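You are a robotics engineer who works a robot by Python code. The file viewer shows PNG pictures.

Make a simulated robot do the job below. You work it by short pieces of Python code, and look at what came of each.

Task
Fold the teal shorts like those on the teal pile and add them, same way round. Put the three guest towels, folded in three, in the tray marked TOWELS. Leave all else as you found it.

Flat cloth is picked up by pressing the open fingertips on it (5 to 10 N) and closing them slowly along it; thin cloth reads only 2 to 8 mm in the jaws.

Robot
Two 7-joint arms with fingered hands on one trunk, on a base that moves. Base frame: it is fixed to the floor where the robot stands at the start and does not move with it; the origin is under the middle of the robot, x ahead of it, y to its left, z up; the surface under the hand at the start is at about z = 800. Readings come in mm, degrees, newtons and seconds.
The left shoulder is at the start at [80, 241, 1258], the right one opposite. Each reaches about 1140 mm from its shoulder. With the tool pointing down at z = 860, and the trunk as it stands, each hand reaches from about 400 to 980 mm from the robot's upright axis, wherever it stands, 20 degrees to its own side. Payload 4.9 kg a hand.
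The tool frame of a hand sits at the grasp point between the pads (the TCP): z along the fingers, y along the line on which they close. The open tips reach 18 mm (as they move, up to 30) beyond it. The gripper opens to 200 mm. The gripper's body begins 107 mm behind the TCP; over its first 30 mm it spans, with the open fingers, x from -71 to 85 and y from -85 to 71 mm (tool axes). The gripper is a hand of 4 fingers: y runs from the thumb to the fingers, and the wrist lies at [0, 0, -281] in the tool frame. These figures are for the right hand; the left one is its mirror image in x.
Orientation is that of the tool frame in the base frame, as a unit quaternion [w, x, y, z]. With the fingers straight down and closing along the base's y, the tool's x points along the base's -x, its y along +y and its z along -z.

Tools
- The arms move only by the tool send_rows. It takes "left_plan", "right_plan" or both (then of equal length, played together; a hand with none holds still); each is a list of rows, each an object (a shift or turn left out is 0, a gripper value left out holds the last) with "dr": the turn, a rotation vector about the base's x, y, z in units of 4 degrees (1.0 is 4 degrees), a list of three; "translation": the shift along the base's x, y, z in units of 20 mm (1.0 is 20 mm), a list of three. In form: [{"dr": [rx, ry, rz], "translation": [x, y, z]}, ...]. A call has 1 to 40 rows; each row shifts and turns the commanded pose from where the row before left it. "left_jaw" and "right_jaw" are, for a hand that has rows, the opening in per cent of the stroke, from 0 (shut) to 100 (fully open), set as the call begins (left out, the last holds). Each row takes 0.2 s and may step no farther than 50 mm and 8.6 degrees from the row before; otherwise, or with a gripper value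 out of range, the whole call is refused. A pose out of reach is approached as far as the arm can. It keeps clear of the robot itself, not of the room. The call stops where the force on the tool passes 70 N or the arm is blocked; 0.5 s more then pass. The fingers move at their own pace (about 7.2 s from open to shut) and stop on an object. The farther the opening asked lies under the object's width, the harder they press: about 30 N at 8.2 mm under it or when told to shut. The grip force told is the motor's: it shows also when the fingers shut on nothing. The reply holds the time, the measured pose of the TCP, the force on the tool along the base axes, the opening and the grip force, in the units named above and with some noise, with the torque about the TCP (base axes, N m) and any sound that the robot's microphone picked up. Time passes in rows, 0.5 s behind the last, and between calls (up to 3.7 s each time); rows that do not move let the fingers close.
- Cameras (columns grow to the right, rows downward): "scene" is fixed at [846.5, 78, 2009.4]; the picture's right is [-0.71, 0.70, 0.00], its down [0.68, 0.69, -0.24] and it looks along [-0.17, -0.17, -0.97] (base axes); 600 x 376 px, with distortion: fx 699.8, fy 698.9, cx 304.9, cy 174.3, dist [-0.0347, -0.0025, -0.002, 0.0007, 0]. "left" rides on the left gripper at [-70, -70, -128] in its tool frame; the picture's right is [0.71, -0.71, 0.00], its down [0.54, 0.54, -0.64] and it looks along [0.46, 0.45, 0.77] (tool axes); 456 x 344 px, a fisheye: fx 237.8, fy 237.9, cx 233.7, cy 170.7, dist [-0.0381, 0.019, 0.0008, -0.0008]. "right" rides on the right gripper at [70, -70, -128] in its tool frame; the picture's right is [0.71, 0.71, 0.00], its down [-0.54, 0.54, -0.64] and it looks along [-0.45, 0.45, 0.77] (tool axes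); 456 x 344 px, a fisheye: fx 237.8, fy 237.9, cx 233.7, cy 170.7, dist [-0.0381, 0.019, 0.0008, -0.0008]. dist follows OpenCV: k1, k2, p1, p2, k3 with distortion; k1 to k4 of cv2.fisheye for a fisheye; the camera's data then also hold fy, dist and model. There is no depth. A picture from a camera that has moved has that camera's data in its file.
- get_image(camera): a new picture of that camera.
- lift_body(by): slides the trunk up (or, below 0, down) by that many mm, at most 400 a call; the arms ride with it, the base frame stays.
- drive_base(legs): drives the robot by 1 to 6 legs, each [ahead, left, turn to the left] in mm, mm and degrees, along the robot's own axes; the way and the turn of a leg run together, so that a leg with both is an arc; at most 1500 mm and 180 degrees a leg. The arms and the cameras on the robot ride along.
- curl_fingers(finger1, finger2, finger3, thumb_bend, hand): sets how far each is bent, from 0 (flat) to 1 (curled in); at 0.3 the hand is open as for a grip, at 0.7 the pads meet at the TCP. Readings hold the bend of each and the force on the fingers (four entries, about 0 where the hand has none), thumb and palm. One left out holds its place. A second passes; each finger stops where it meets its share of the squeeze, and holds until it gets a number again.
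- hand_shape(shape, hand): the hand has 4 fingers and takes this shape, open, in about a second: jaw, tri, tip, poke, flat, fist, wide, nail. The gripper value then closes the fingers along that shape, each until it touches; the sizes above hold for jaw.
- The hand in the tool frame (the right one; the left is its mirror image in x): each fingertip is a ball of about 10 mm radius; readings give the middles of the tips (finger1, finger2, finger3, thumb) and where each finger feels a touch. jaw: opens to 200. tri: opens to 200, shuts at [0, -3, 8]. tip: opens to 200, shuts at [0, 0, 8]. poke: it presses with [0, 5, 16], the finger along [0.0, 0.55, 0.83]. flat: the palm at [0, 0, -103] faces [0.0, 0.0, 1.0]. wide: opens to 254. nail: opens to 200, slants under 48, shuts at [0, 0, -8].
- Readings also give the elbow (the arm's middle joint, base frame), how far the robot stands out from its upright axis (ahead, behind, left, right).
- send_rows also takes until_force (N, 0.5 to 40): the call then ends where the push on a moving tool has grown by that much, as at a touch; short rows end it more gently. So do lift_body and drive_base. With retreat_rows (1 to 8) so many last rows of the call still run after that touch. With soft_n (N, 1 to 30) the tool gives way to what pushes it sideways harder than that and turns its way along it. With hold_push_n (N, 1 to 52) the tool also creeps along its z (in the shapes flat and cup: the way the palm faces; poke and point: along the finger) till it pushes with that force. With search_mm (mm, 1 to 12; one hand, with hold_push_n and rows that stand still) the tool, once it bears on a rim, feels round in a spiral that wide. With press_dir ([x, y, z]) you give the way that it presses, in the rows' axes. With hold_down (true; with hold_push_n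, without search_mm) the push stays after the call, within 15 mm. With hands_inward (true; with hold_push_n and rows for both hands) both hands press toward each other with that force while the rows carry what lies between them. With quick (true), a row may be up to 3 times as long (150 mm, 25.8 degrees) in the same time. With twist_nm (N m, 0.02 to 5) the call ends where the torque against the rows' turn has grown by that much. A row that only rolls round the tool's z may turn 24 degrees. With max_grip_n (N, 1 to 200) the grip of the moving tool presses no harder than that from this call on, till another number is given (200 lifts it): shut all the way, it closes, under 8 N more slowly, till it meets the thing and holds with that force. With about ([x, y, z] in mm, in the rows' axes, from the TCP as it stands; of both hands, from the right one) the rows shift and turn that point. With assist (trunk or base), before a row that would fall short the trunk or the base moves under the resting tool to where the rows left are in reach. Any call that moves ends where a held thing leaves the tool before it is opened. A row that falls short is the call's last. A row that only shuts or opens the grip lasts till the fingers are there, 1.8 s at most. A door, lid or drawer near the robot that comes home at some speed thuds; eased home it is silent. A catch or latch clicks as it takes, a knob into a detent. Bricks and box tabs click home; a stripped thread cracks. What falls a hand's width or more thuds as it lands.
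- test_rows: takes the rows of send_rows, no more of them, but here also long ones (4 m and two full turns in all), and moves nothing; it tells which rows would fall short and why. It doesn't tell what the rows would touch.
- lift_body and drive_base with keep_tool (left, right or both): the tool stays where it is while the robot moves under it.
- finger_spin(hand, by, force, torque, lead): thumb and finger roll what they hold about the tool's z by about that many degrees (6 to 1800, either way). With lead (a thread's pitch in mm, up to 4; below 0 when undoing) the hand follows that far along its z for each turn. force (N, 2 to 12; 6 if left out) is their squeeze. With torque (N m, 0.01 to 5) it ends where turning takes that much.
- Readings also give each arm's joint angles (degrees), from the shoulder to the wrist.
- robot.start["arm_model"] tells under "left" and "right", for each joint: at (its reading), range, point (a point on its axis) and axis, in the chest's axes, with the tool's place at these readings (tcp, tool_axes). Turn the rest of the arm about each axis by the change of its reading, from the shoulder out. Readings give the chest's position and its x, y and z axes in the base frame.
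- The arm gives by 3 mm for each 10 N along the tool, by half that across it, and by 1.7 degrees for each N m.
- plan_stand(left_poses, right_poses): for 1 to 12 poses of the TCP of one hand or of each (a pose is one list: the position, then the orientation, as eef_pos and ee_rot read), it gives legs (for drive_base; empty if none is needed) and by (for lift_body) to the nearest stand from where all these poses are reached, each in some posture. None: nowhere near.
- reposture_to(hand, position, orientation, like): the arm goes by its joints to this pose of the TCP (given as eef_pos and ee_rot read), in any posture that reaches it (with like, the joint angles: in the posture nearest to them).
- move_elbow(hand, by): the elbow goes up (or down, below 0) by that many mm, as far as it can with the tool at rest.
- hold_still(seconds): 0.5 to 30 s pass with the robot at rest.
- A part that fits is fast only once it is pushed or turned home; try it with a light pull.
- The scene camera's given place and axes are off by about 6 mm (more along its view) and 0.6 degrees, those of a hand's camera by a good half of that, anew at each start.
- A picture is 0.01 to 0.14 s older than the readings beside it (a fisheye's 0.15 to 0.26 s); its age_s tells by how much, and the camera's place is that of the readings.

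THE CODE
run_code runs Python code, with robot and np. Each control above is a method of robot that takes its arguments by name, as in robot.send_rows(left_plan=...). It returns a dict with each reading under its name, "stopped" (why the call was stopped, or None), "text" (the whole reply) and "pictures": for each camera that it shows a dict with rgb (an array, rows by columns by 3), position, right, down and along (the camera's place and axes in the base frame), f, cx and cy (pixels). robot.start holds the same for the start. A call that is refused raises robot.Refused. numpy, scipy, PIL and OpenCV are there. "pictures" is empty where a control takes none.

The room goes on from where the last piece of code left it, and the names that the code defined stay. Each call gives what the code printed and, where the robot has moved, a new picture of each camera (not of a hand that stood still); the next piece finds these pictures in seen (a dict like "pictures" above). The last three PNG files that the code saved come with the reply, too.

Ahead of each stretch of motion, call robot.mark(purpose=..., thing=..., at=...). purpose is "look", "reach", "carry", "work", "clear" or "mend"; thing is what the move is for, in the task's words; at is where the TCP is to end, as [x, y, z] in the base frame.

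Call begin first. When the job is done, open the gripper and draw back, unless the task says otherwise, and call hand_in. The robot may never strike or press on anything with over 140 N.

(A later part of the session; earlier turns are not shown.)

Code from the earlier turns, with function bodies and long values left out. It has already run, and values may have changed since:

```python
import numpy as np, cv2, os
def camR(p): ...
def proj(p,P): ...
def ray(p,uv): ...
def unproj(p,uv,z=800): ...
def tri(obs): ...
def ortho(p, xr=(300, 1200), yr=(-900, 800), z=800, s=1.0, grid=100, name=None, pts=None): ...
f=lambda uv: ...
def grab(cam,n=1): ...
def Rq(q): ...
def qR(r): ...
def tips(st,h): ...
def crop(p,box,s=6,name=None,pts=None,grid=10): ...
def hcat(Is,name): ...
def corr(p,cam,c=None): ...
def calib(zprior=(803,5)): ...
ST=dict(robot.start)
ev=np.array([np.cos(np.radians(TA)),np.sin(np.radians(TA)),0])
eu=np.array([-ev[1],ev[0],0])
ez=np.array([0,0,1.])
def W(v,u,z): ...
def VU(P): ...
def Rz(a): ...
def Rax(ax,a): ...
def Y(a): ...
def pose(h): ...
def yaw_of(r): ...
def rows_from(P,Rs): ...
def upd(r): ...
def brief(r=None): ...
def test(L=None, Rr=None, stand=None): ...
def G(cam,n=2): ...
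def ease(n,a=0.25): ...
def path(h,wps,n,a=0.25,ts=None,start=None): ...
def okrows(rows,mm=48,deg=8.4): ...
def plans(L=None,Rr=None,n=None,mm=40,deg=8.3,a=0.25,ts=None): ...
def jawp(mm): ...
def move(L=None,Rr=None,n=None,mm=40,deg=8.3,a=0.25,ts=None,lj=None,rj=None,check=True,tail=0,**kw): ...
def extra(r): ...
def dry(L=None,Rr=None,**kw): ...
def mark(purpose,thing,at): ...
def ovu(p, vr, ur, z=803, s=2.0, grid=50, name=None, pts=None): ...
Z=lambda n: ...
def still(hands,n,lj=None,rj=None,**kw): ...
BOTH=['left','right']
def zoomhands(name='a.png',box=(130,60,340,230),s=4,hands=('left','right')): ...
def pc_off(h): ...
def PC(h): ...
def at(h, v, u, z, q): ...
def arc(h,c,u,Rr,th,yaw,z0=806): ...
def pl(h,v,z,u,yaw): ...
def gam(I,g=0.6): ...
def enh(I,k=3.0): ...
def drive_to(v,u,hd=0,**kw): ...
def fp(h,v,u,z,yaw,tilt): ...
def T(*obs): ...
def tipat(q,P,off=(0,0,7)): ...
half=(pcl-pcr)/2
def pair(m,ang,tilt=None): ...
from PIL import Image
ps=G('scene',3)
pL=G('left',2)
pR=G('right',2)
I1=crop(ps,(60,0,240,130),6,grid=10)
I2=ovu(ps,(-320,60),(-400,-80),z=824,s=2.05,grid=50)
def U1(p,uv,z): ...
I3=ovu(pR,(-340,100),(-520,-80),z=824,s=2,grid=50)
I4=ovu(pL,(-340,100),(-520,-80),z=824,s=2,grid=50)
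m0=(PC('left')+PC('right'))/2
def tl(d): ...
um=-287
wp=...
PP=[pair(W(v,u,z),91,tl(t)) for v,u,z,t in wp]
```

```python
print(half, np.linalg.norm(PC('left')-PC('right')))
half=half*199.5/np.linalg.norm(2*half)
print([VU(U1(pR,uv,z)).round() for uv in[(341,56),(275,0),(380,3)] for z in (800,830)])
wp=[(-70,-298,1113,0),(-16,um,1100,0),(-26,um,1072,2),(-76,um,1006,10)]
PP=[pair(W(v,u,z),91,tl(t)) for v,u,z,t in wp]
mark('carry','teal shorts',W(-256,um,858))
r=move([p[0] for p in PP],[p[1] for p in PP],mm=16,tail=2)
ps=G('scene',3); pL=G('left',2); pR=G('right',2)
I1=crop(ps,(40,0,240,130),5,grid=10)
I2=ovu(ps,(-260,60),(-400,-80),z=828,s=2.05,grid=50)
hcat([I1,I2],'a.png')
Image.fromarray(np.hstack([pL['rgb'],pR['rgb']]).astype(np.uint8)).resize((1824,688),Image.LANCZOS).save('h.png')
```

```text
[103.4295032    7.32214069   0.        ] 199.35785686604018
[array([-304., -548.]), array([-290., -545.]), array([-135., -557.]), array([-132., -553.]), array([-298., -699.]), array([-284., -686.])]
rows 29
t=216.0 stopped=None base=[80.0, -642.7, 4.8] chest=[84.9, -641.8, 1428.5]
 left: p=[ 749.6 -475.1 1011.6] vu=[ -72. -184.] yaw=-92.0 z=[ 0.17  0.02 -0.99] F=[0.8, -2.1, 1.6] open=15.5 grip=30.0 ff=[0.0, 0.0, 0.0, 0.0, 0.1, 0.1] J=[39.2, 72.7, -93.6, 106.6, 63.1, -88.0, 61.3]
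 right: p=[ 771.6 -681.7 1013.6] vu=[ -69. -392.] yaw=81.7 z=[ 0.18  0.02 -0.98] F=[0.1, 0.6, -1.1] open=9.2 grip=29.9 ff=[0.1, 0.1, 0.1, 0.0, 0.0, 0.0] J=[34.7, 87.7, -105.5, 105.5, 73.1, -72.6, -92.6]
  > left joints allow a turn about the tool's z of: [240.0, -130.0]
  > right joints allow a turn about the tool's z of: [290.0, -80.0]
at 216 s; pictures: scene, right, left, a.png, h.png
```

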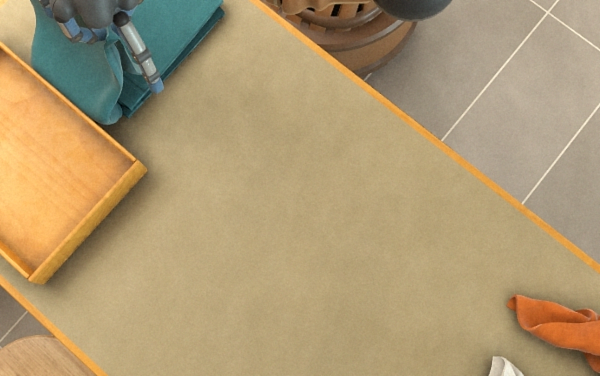

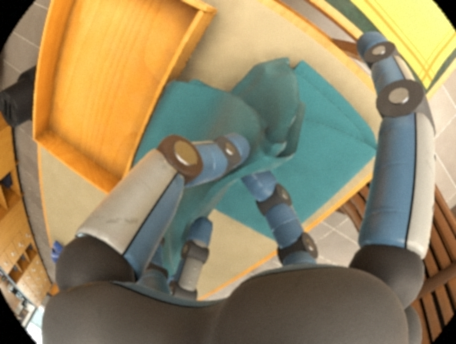

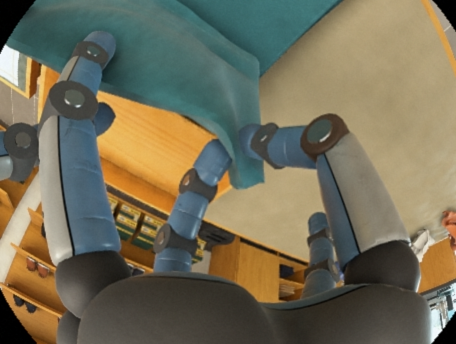

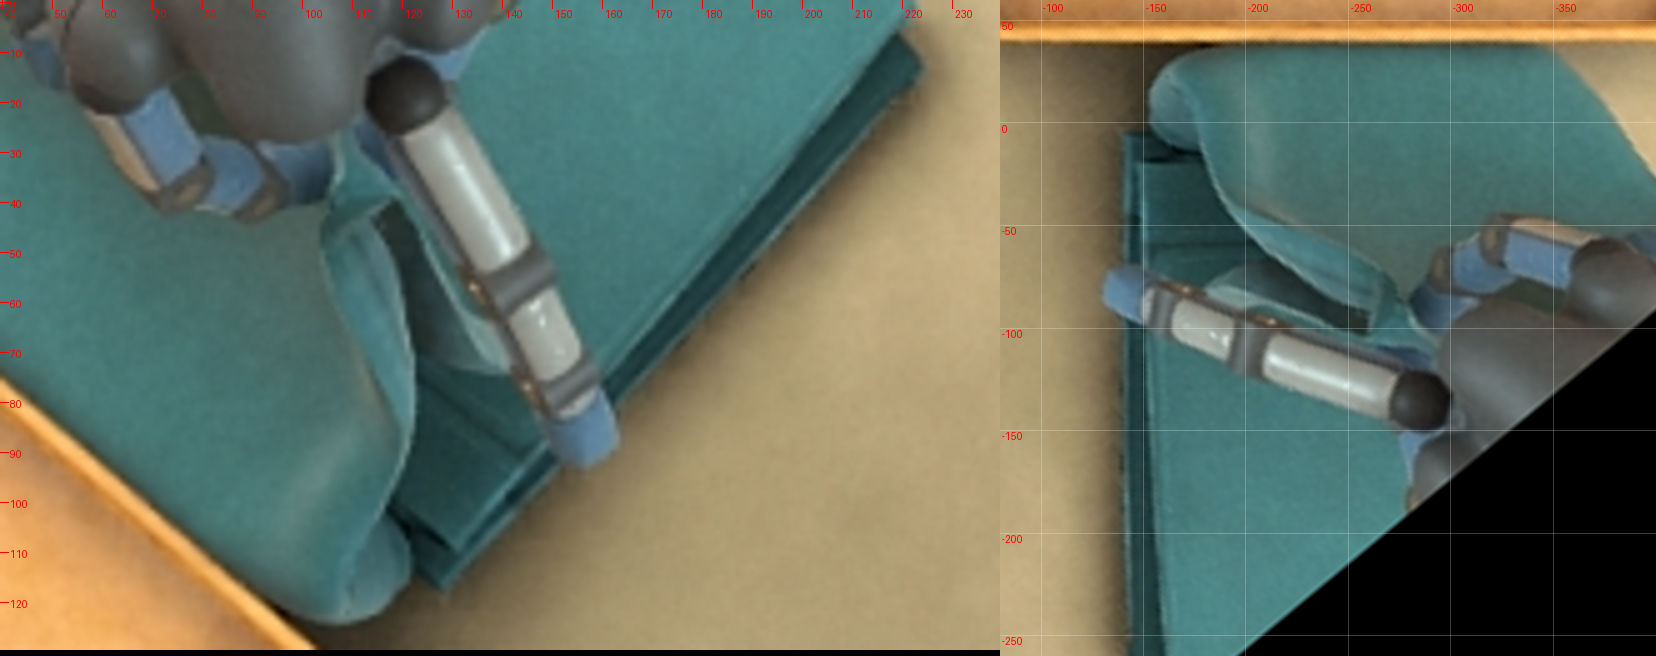

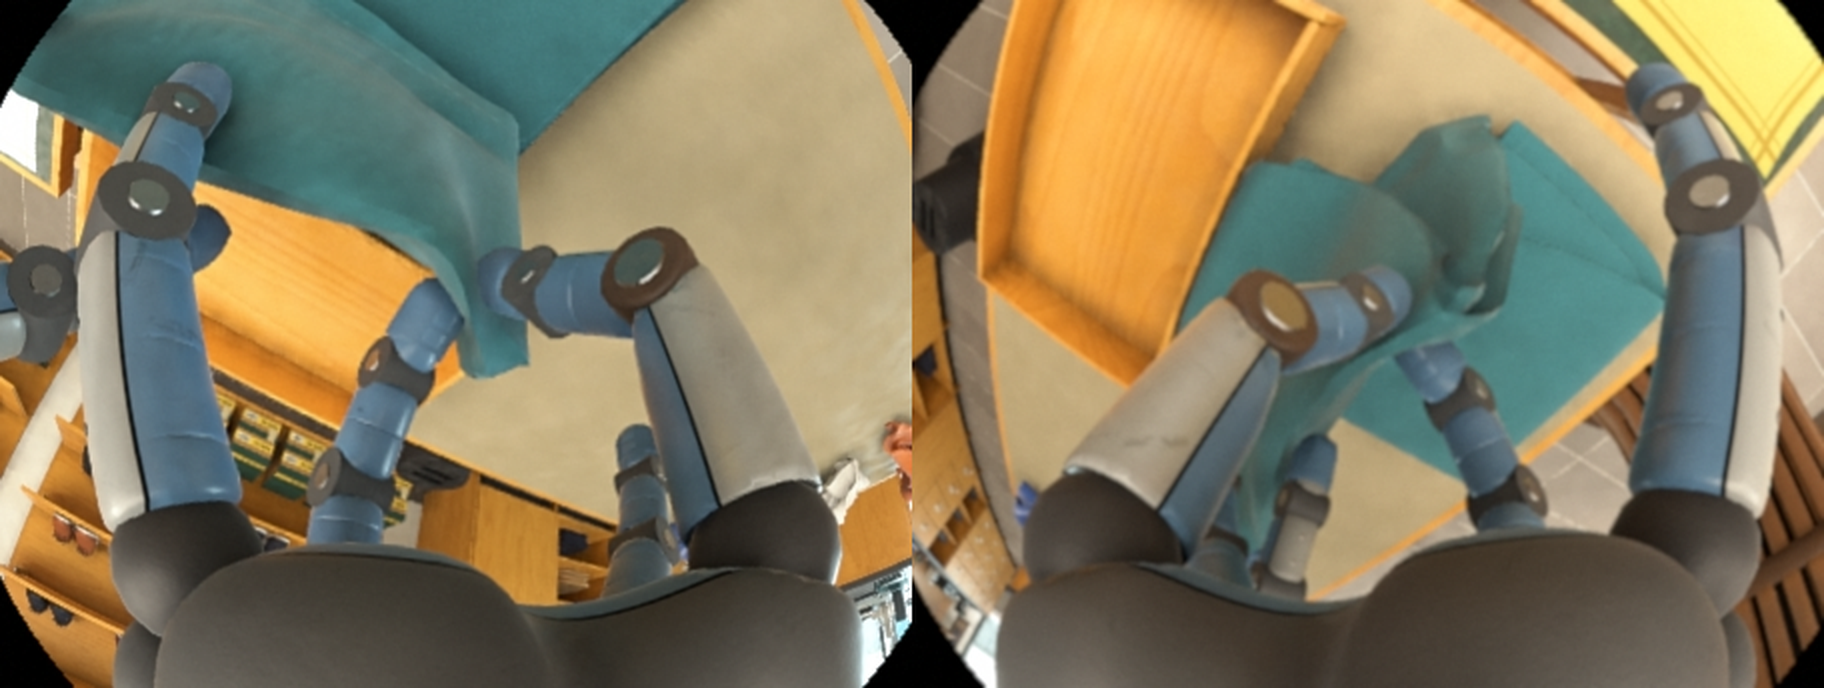

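```python
wp=[(-125,um,968,20),(-175,um,925,31),(-222,um,888,42)]
PP=[pair(W(v,u,z),91,tl(t)) for v,u,z,t in wp]
r=move([p[0] for p in PP],[p[1] for p in PP],mm=14,tail=2)
def lookpile():
    global ps,pL,pR
    ps=G('scene',3); pL=G('left',2); pR=G('right',2)
    I1=crop(ps,(40,0,240,130),5,grid=10)
    I2=ovu(ps,(-320,60),(-400,-80),z=832,s=1.72,grid=50)
    hcat([I1,I2],'a.png')
    Image.fromarray(np.hstack([pL['rgb'],pR['rgb']]).astype(np.uint8)).resize((1824,688),Image.LANCZOS).save('h.png')
lookpile()
```

```text
rows 19
t=220.2 stopped=None base=[80.0, -642.7, 4.8] chest=[82.7, -641.9, 1429.0]
 left: p=[ 600.6 -487.   894.8] vu=[-222. -183.] yaw=-94.1 z=[ 0.67  0.06 -0.74] F=[0.0, 0.1, 0.1] open=15.2 grip=29.5 ff=[0.1, 0.0, 0.0, 0.0, 0.1, 0.0] J=[52.4, 60.0, -131.5, 130.4, -1.7, -87.4, 89.8]
 right: p=[ 620.8 -693.6  898.9] vu=[-220. -390.] yaw=78.2 z=[ 0.67  0.06 -0.74] F=[0.8, 1.3, -2.3] open=9.2 grip=29.8 ff=[0.1, 0.0, 0.0, 0.0, 0.0, 0.0] J=[38.0, 71.8, -133.9, 129.9, 5.6, -87.1, -53.7]
  > left joints allow a turn about the tool's z of: [300.0, -130.0]
  > right joints allow a turn about the tool's z of: [290.0, -140.0]
at 220 s; pictures: scene, right, left, a.png, h.png
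```

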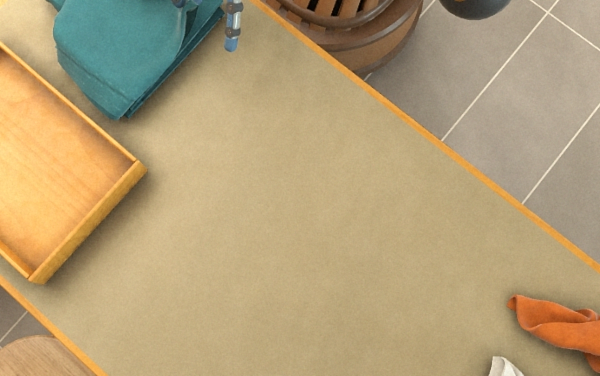

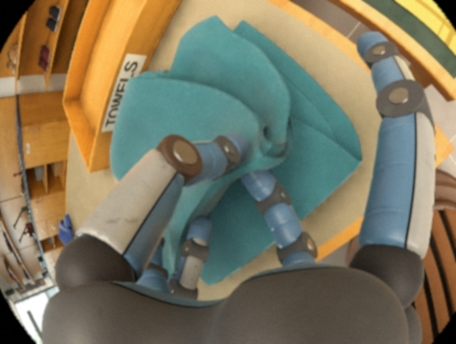

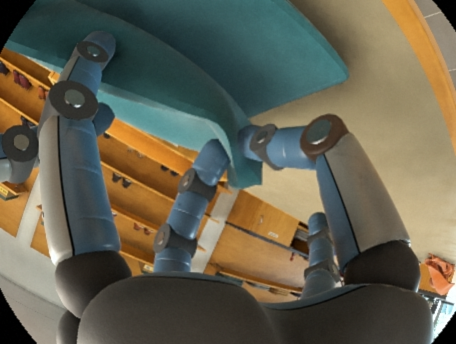

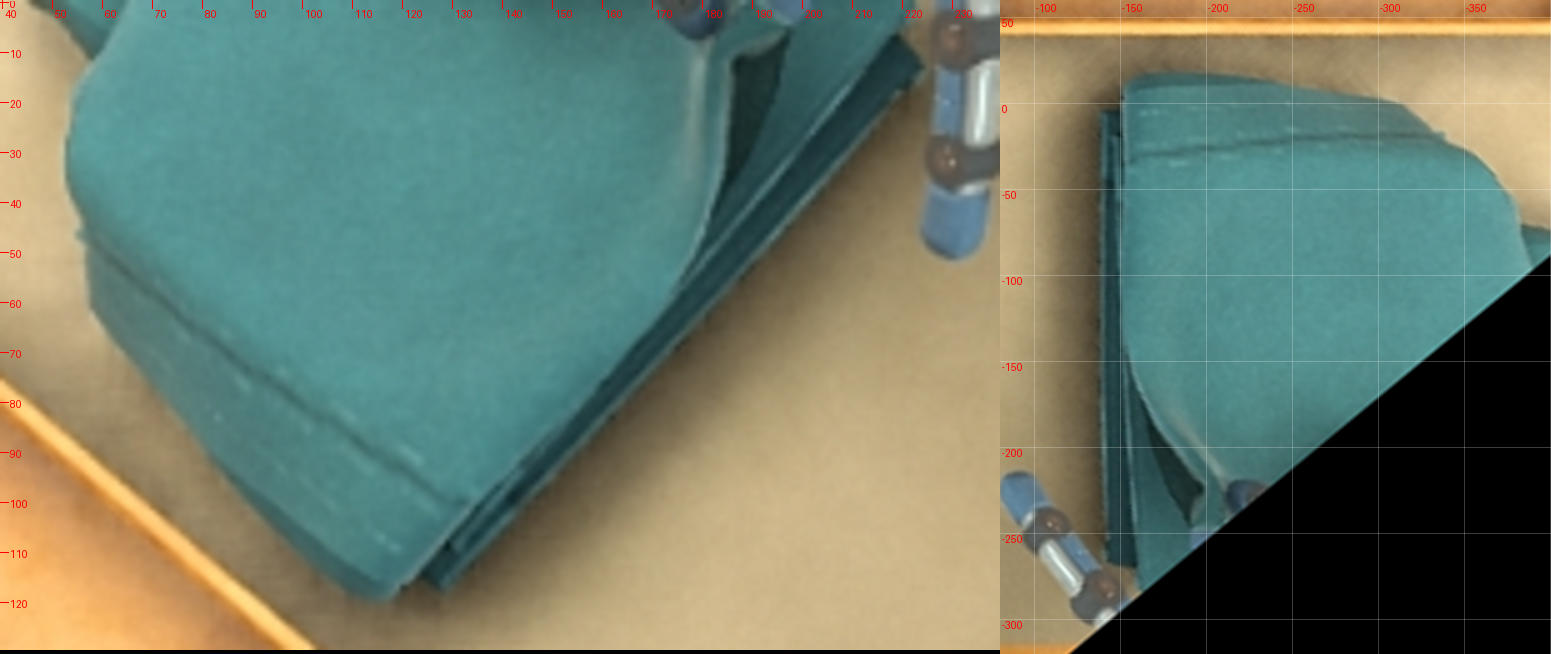

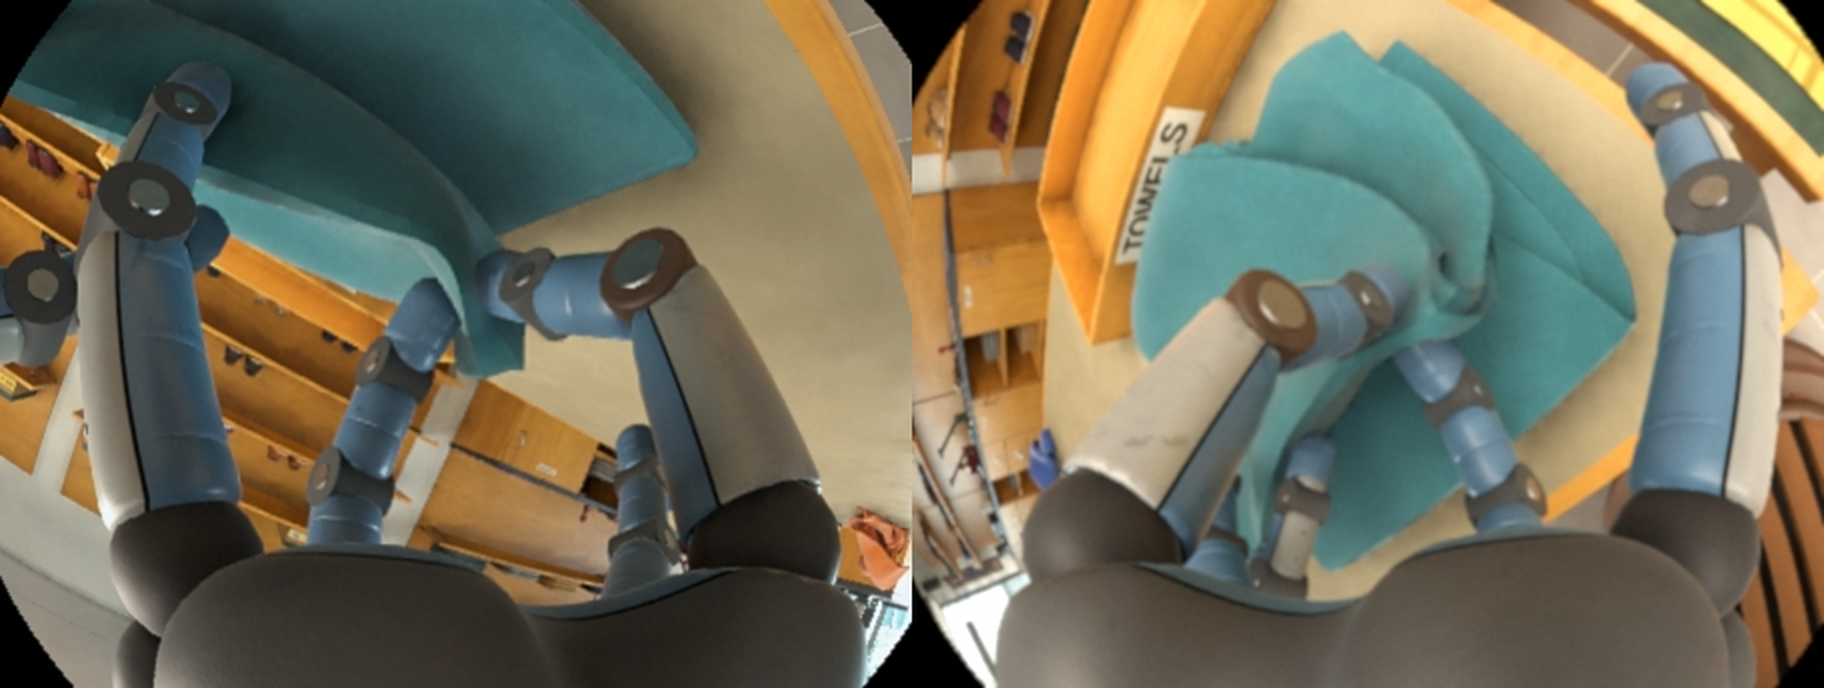

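```python
wp=[(-248,um,872,47),(-266,um,858,50)]
PP=[pair(W(v,u,z),91,tl(t)) for v,u,z,t in wp]
r=move([p[0] for p in PP],[p[1] for p in PP],mm=10,tail=2)
lookpile()
```

```text
rows 9
t=222.0 stopped=None base=[80.1, -642.7, 4.8] chest=[82.2, -641.9, 1429.0]
 left: p=[ 556.8 -491.6  863.6] vu=[-266. -183.] yaw=-95.7 z=[ 0.76  0.07 -0.64] F=[1.7, 0.5, 0.9] open=15.2 grip=30.1 ff=[0.0, 0.0, 0.0, 0.1, 0.1, 0.1] J=[52.9, 56.5, -143.6, 128.7, -19.0, -90.4, 97.0]
 right: p=[ 575.6 -697.4  868.2] vu=[-265. -390.] yaw=75.6 z=[ 0.76  0.07 -0.65] F=[0.2, -0.7, -0.2] open=9.2 grip=30.6 ff=[0.1, 0.1, 0.0, 0.0, 0.0, 0.1] J=[36.3, 65.5, -143.8, 128.5, -10.2, -95.2, -47.5]
  > left joints allow a turn about the tool's z of: [290.0, -100.0]
  > right joints allow a turn about the tool's z of: [260.0, -130.0]
at 222 s; pictures: scene, right, left, a.png, h.png
```

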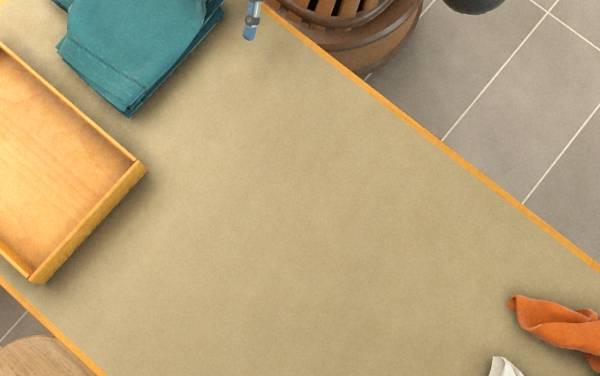

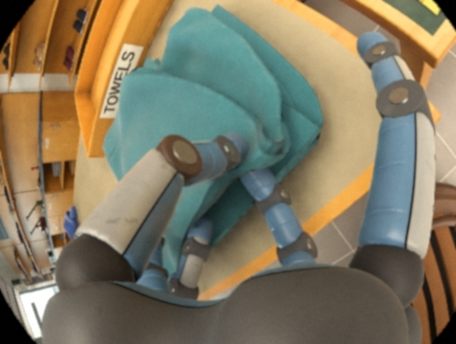

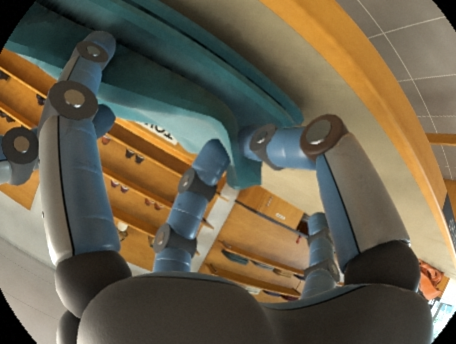

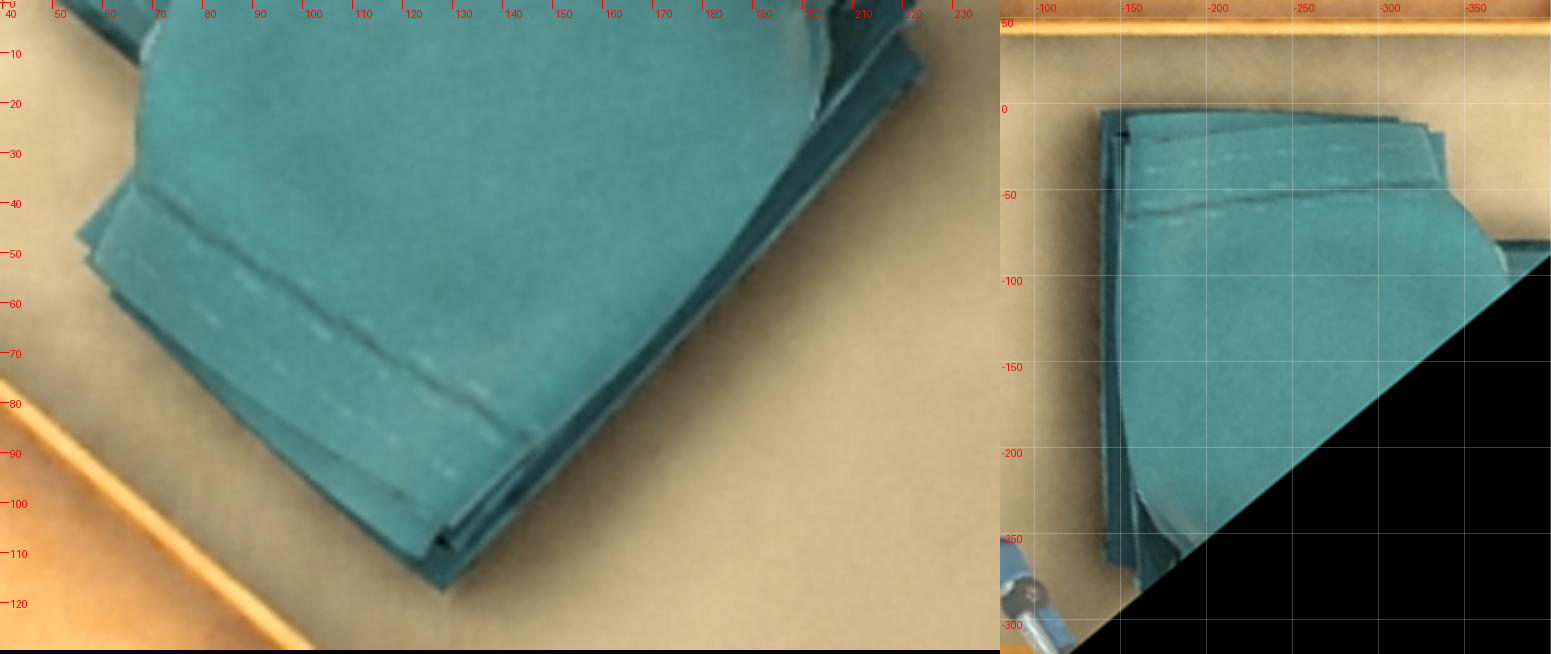

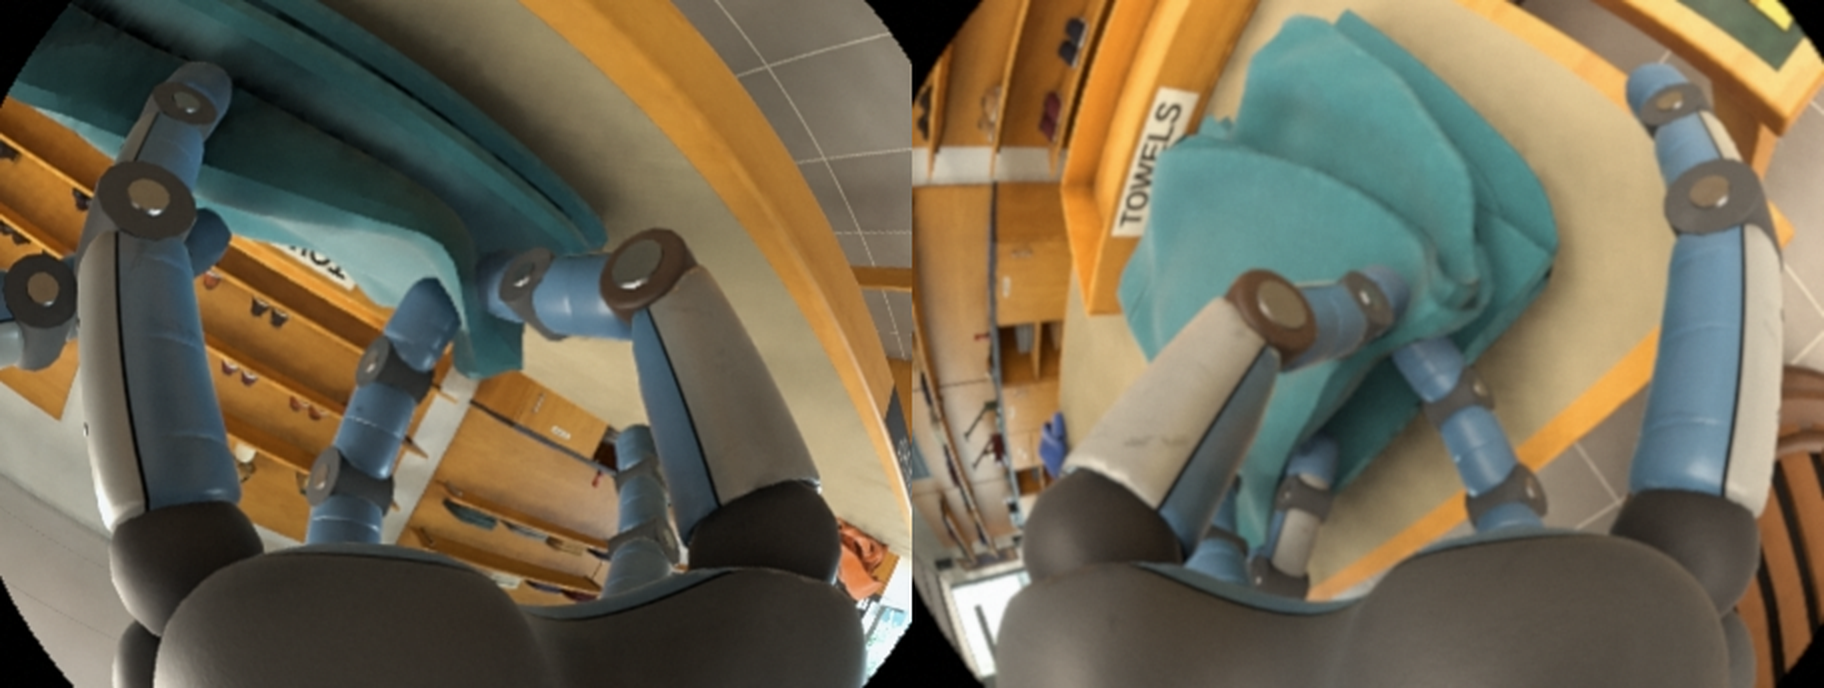

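```python
mark('clear','teal shorts',W(-300,um,1020))
still(BOTH,7,lj=48,rj=48)
(pl_,ql_),(pr_,qr_)=pose('left'),pose('right')
dd=[(-45*ev+4*ez,0),(-70*ev+50*ez,-12),(-45*ev+160*ez,-32)]
r=move([(pl_+d+eu*k,tl(t)*ql_) for (d,t),k in zip(dd,(0,4,20))],[(pr_+d,tl(t)*qr_) for d,t in dd],mm=24,tail=1)
lookpile()
I3=ovu(pR,(-340,60),(-520,-80),z=830,s=2,grid=50); I4=ovu(pL,(-340,60),(-520,-80),z=830,s=2,grid=50); hcat([I4,I3],'b.png')
```

```text
t=224.3 stopped=None base=[80.1, -642.7, 4.8] chest=[81.2, -642.2, 1429.1]
 left: p=[ 556.5 -492.5  868.3] vu=[-266. -184.] yaw=-95.5 z=[ 0.76  0.06 -0.64] F=[2.7, 0.3, 13.8] open=47.7 grip=0.1 ff=[0.0, 0.1, 0.0, 0.0, 13.8, 0.1] J=[52.9, 56.7, -143.3, 129.2, -18.8, -90.5, 96.8]
 right: p=[ 574.9 -698.1  868.2] vu=[-266. -391.] yaw=75.4 z=[ 0.76  0.07 -0.64] F=[-0.2, -1.0, 0.2] open=47.7 grip=0.1 ff=[0.0, 0.0, 0.1, 0.1, 0.0, 0.0] J=[36.3, 65.5, -143.8, 128.5, -10.2, -95.2, -47.4]
  > left joints allow a turn about the tool's z of: [290.0, -100.0]
  > right joints allow a turn about the tool's z of: [260.0, -130.0]
TEST: left hand would fall short: row 2, 3 (row 2: joint 3 at its end (1 is at the shoulder); short by 5.0 mm and 0.0 degrees; another posture of the arm reaches the last pose; with assist the robot looks for a place from which the rows are in reach)
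left fingertips at the last pose, as now bent (base frame): [[502.0, -620.0, 1029.0], [545.0, -477.0, 1026.0], [510.0, -330.0, 1041.0], [482.0, -474.0, 1007.0]]
right fingertips at the last pose, as now bent (base frame): [[508.0, -847.0, 1030.0], [501.0, -697.0, 1010.0], [545.0, -558.0, 1050.0], [565.0, -707.0, 1030.0]]
Traceback (most recent call last):
  File "code65", line 5, in <module>
    r=move([(pl_+d+eu*k,tl(t)*ql_) for (d,t),k in zip(dd,(0,4,20))],[(pr_+d,tl(t)*qr_) for d,t in dd],mm=24,tail=1)
  File "code8", line 35, in move
    if 'fall short' in t: print('TEST:',t); raise RuntimeError('would fall short')
                                            ^^^^^^^^^^^^^^^^^^^^^^^^^^^^^^^^^^^^^^
RuntimeError: would fall short
at 224 s; pictures: scene, right, left
```

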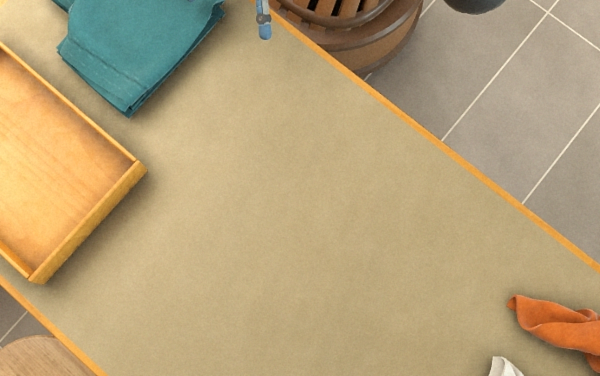

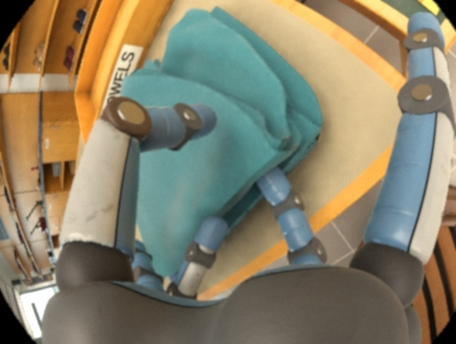

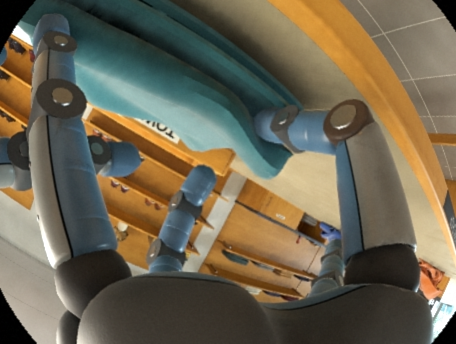

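```python
for h in BOTH: print(h,[(VU(x).round().tolist(),round(x[2])) for x in np.array(tips(ST,h))])
dd=[(-6*ev+7*ez,-2),(-30*ev+8*ez,-12),(-48*ev+55*ez,-26),(-35*ev+165*ez,-42)]
Lp=[(pl_+d+eu*k,tl(t)*ql_) for (d,t),k in zip(dd,(0,0,6,20))]; Rp=[(pr_+d,tl(t)*qr_) for d,t in dd]
r=move(Lp,Rp,mm=20,deg=5,tail=1)
lookpile()
I3=ovu(pR,(-340,60),(-520,-80),z=830,s=2,grid=50); I4=ovu(pL,(-340,60),(-520,-80),z=830,s=2,grid=50); hcat([I4,I3],'b.png')
```

```text
left [([-287.0, -327.0], 863), ([-239.0, -189.0], 888), ([-264.0, -40.0], 889), ([-281.0, -182.0], 839)]
right [([-297.0, -533.0], 852), ([-282.0, -383.0], 838), ([-255.0, -249.0], 902), ([-239.0, -399.0], 888)]
rows 16
t=228.0 stopped=None base=[80.0, -642.7, 4.8] chest=[82.8, -641.9, 1428.6]
 left: p=[ 519.7 -475.4 1029.1] vu=[-301. -164.] yaw=-92.1 z=[ 0.14  0.   -0.99] F=[0.4, -2.2, -0.8] open=48.5 grip=0.1 ff=[0.0, 0.0, 0.0, 0.1, 0.0, 0.0] J=[51.9, 69.3, -102.2, 140.9, 59.2, -98.1, 81.7]
 right: p=[ 540.  -700.9 1033.2] vu=[-301. -390.] yaw=81.8 z=[ 0.14  0.01 -0.99] F=[-0.4, 0.6, 1.0] open=47.4 grip=0.1 ff=[0.1, 0.1, 0.1, 0.1, 0.1, 0.0] J=[42.6, 81.0, -105.3, 138.8, 64.5, -87.9, -69.1]
  > left joints allow a turn about the tool's z of: [280.0, -100.0]
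  > right joints allow a turn about the tool's z of: [260.0, -120.0]
at 228 s; pictures: scene, right, left, a.png, h.png, b.png
```

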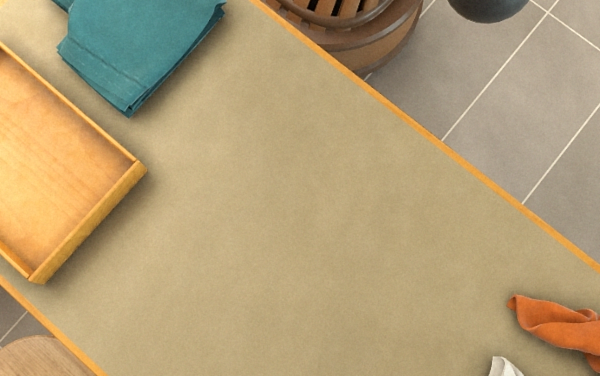

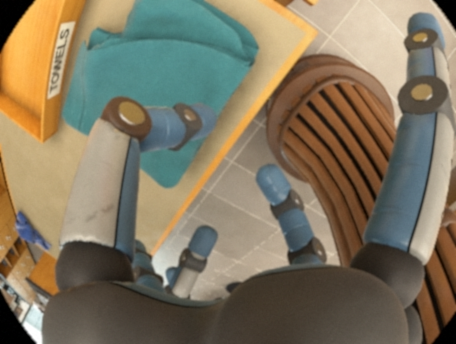

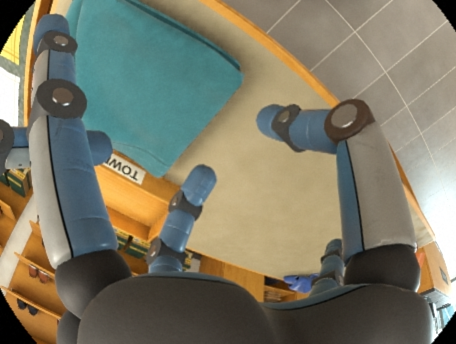

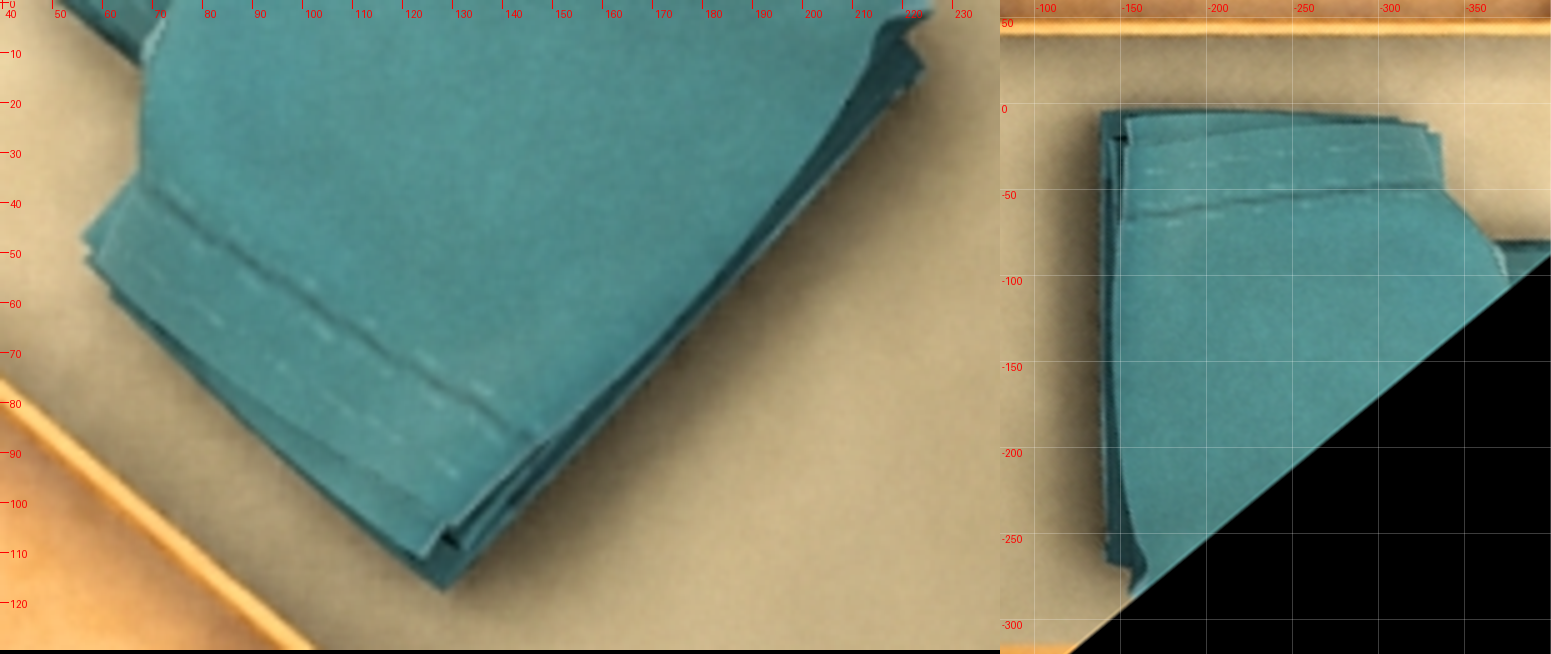

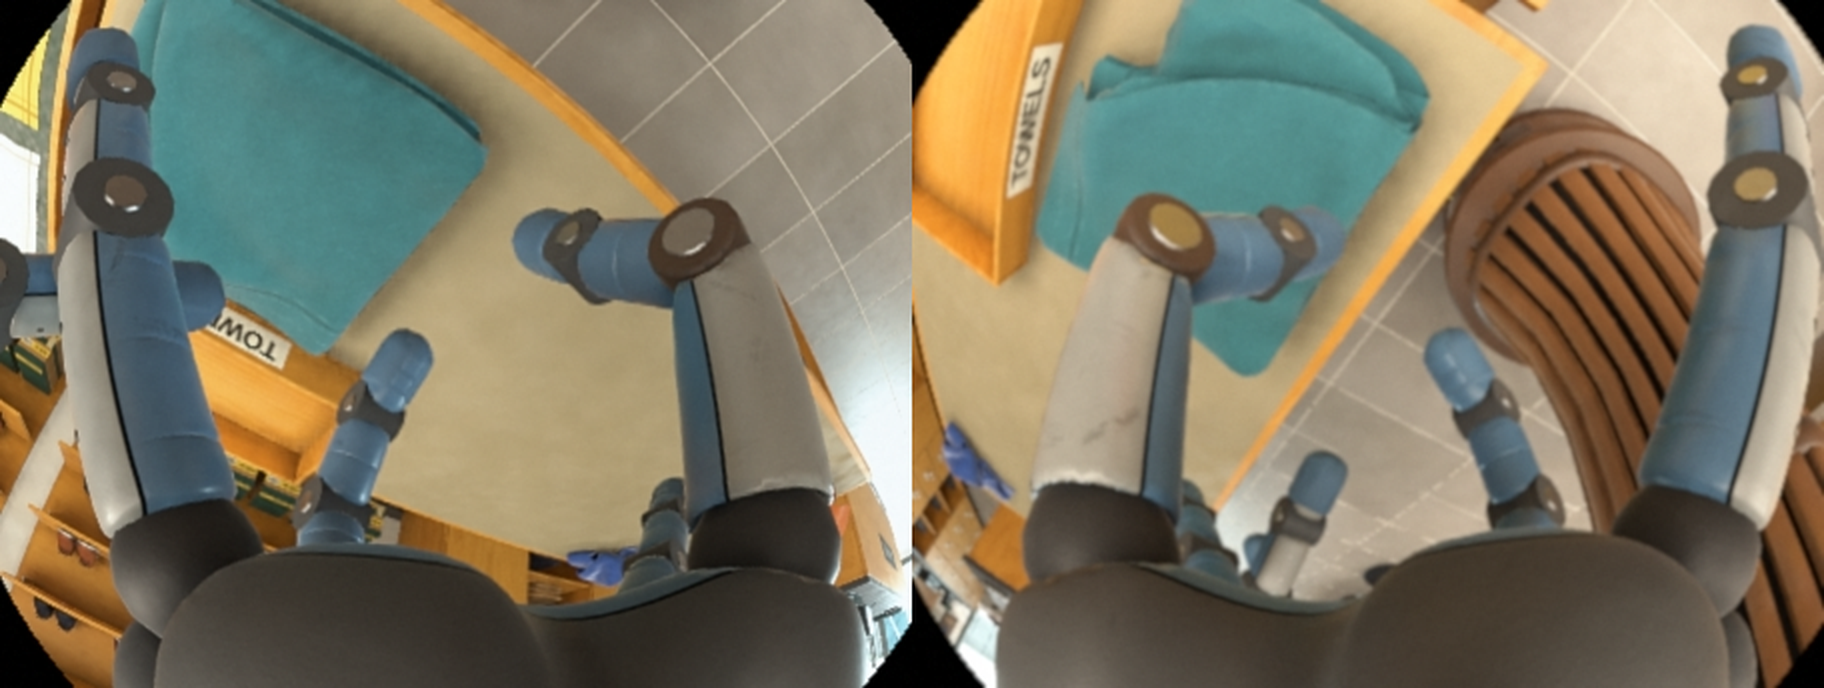

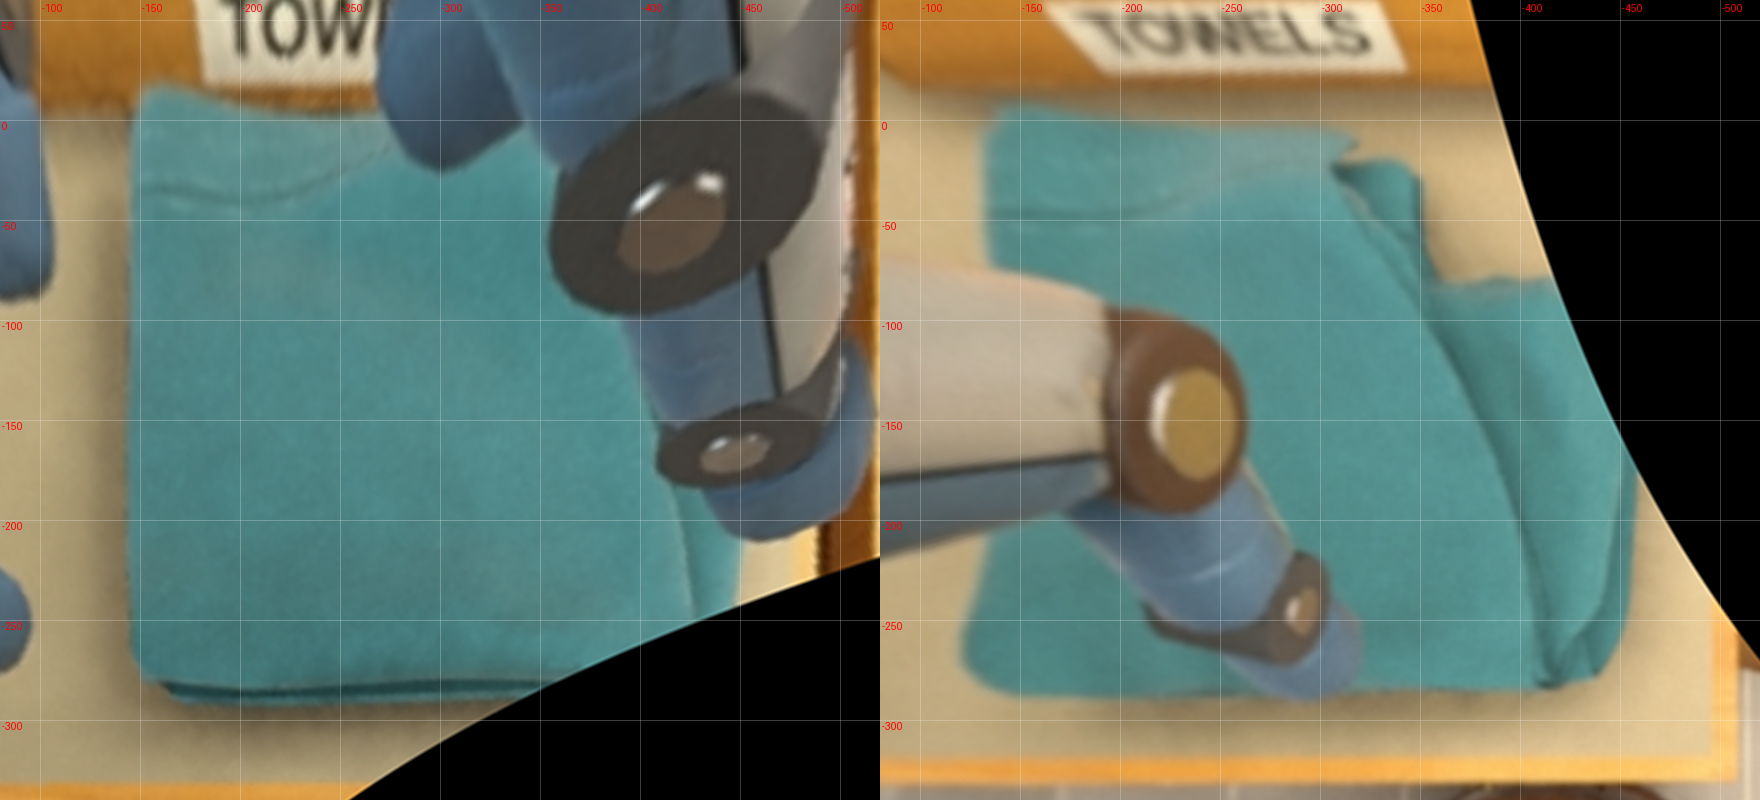

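```python
pL=G('left',4); pR=G('right',4); ps=G('scene',4)
crop(pR,(50,0,270,200),6,'a.png',grid=10)
crop(pL,(60,0,260,200),6,'b.png',grid=10)
crop(ps,(40,0,240,130),7,'c.png',grid=10)
print(VU(pL['position']),pL['position'][2],VU(pR['position']),pR['position'][2])
```

```text
[-396.26959153 -221.65315352] 1144.196027865848 [-265.3513825  -471.50555477] 1166.9682415722546
at 228 s; pictures: a.png, b.png, c.png
```

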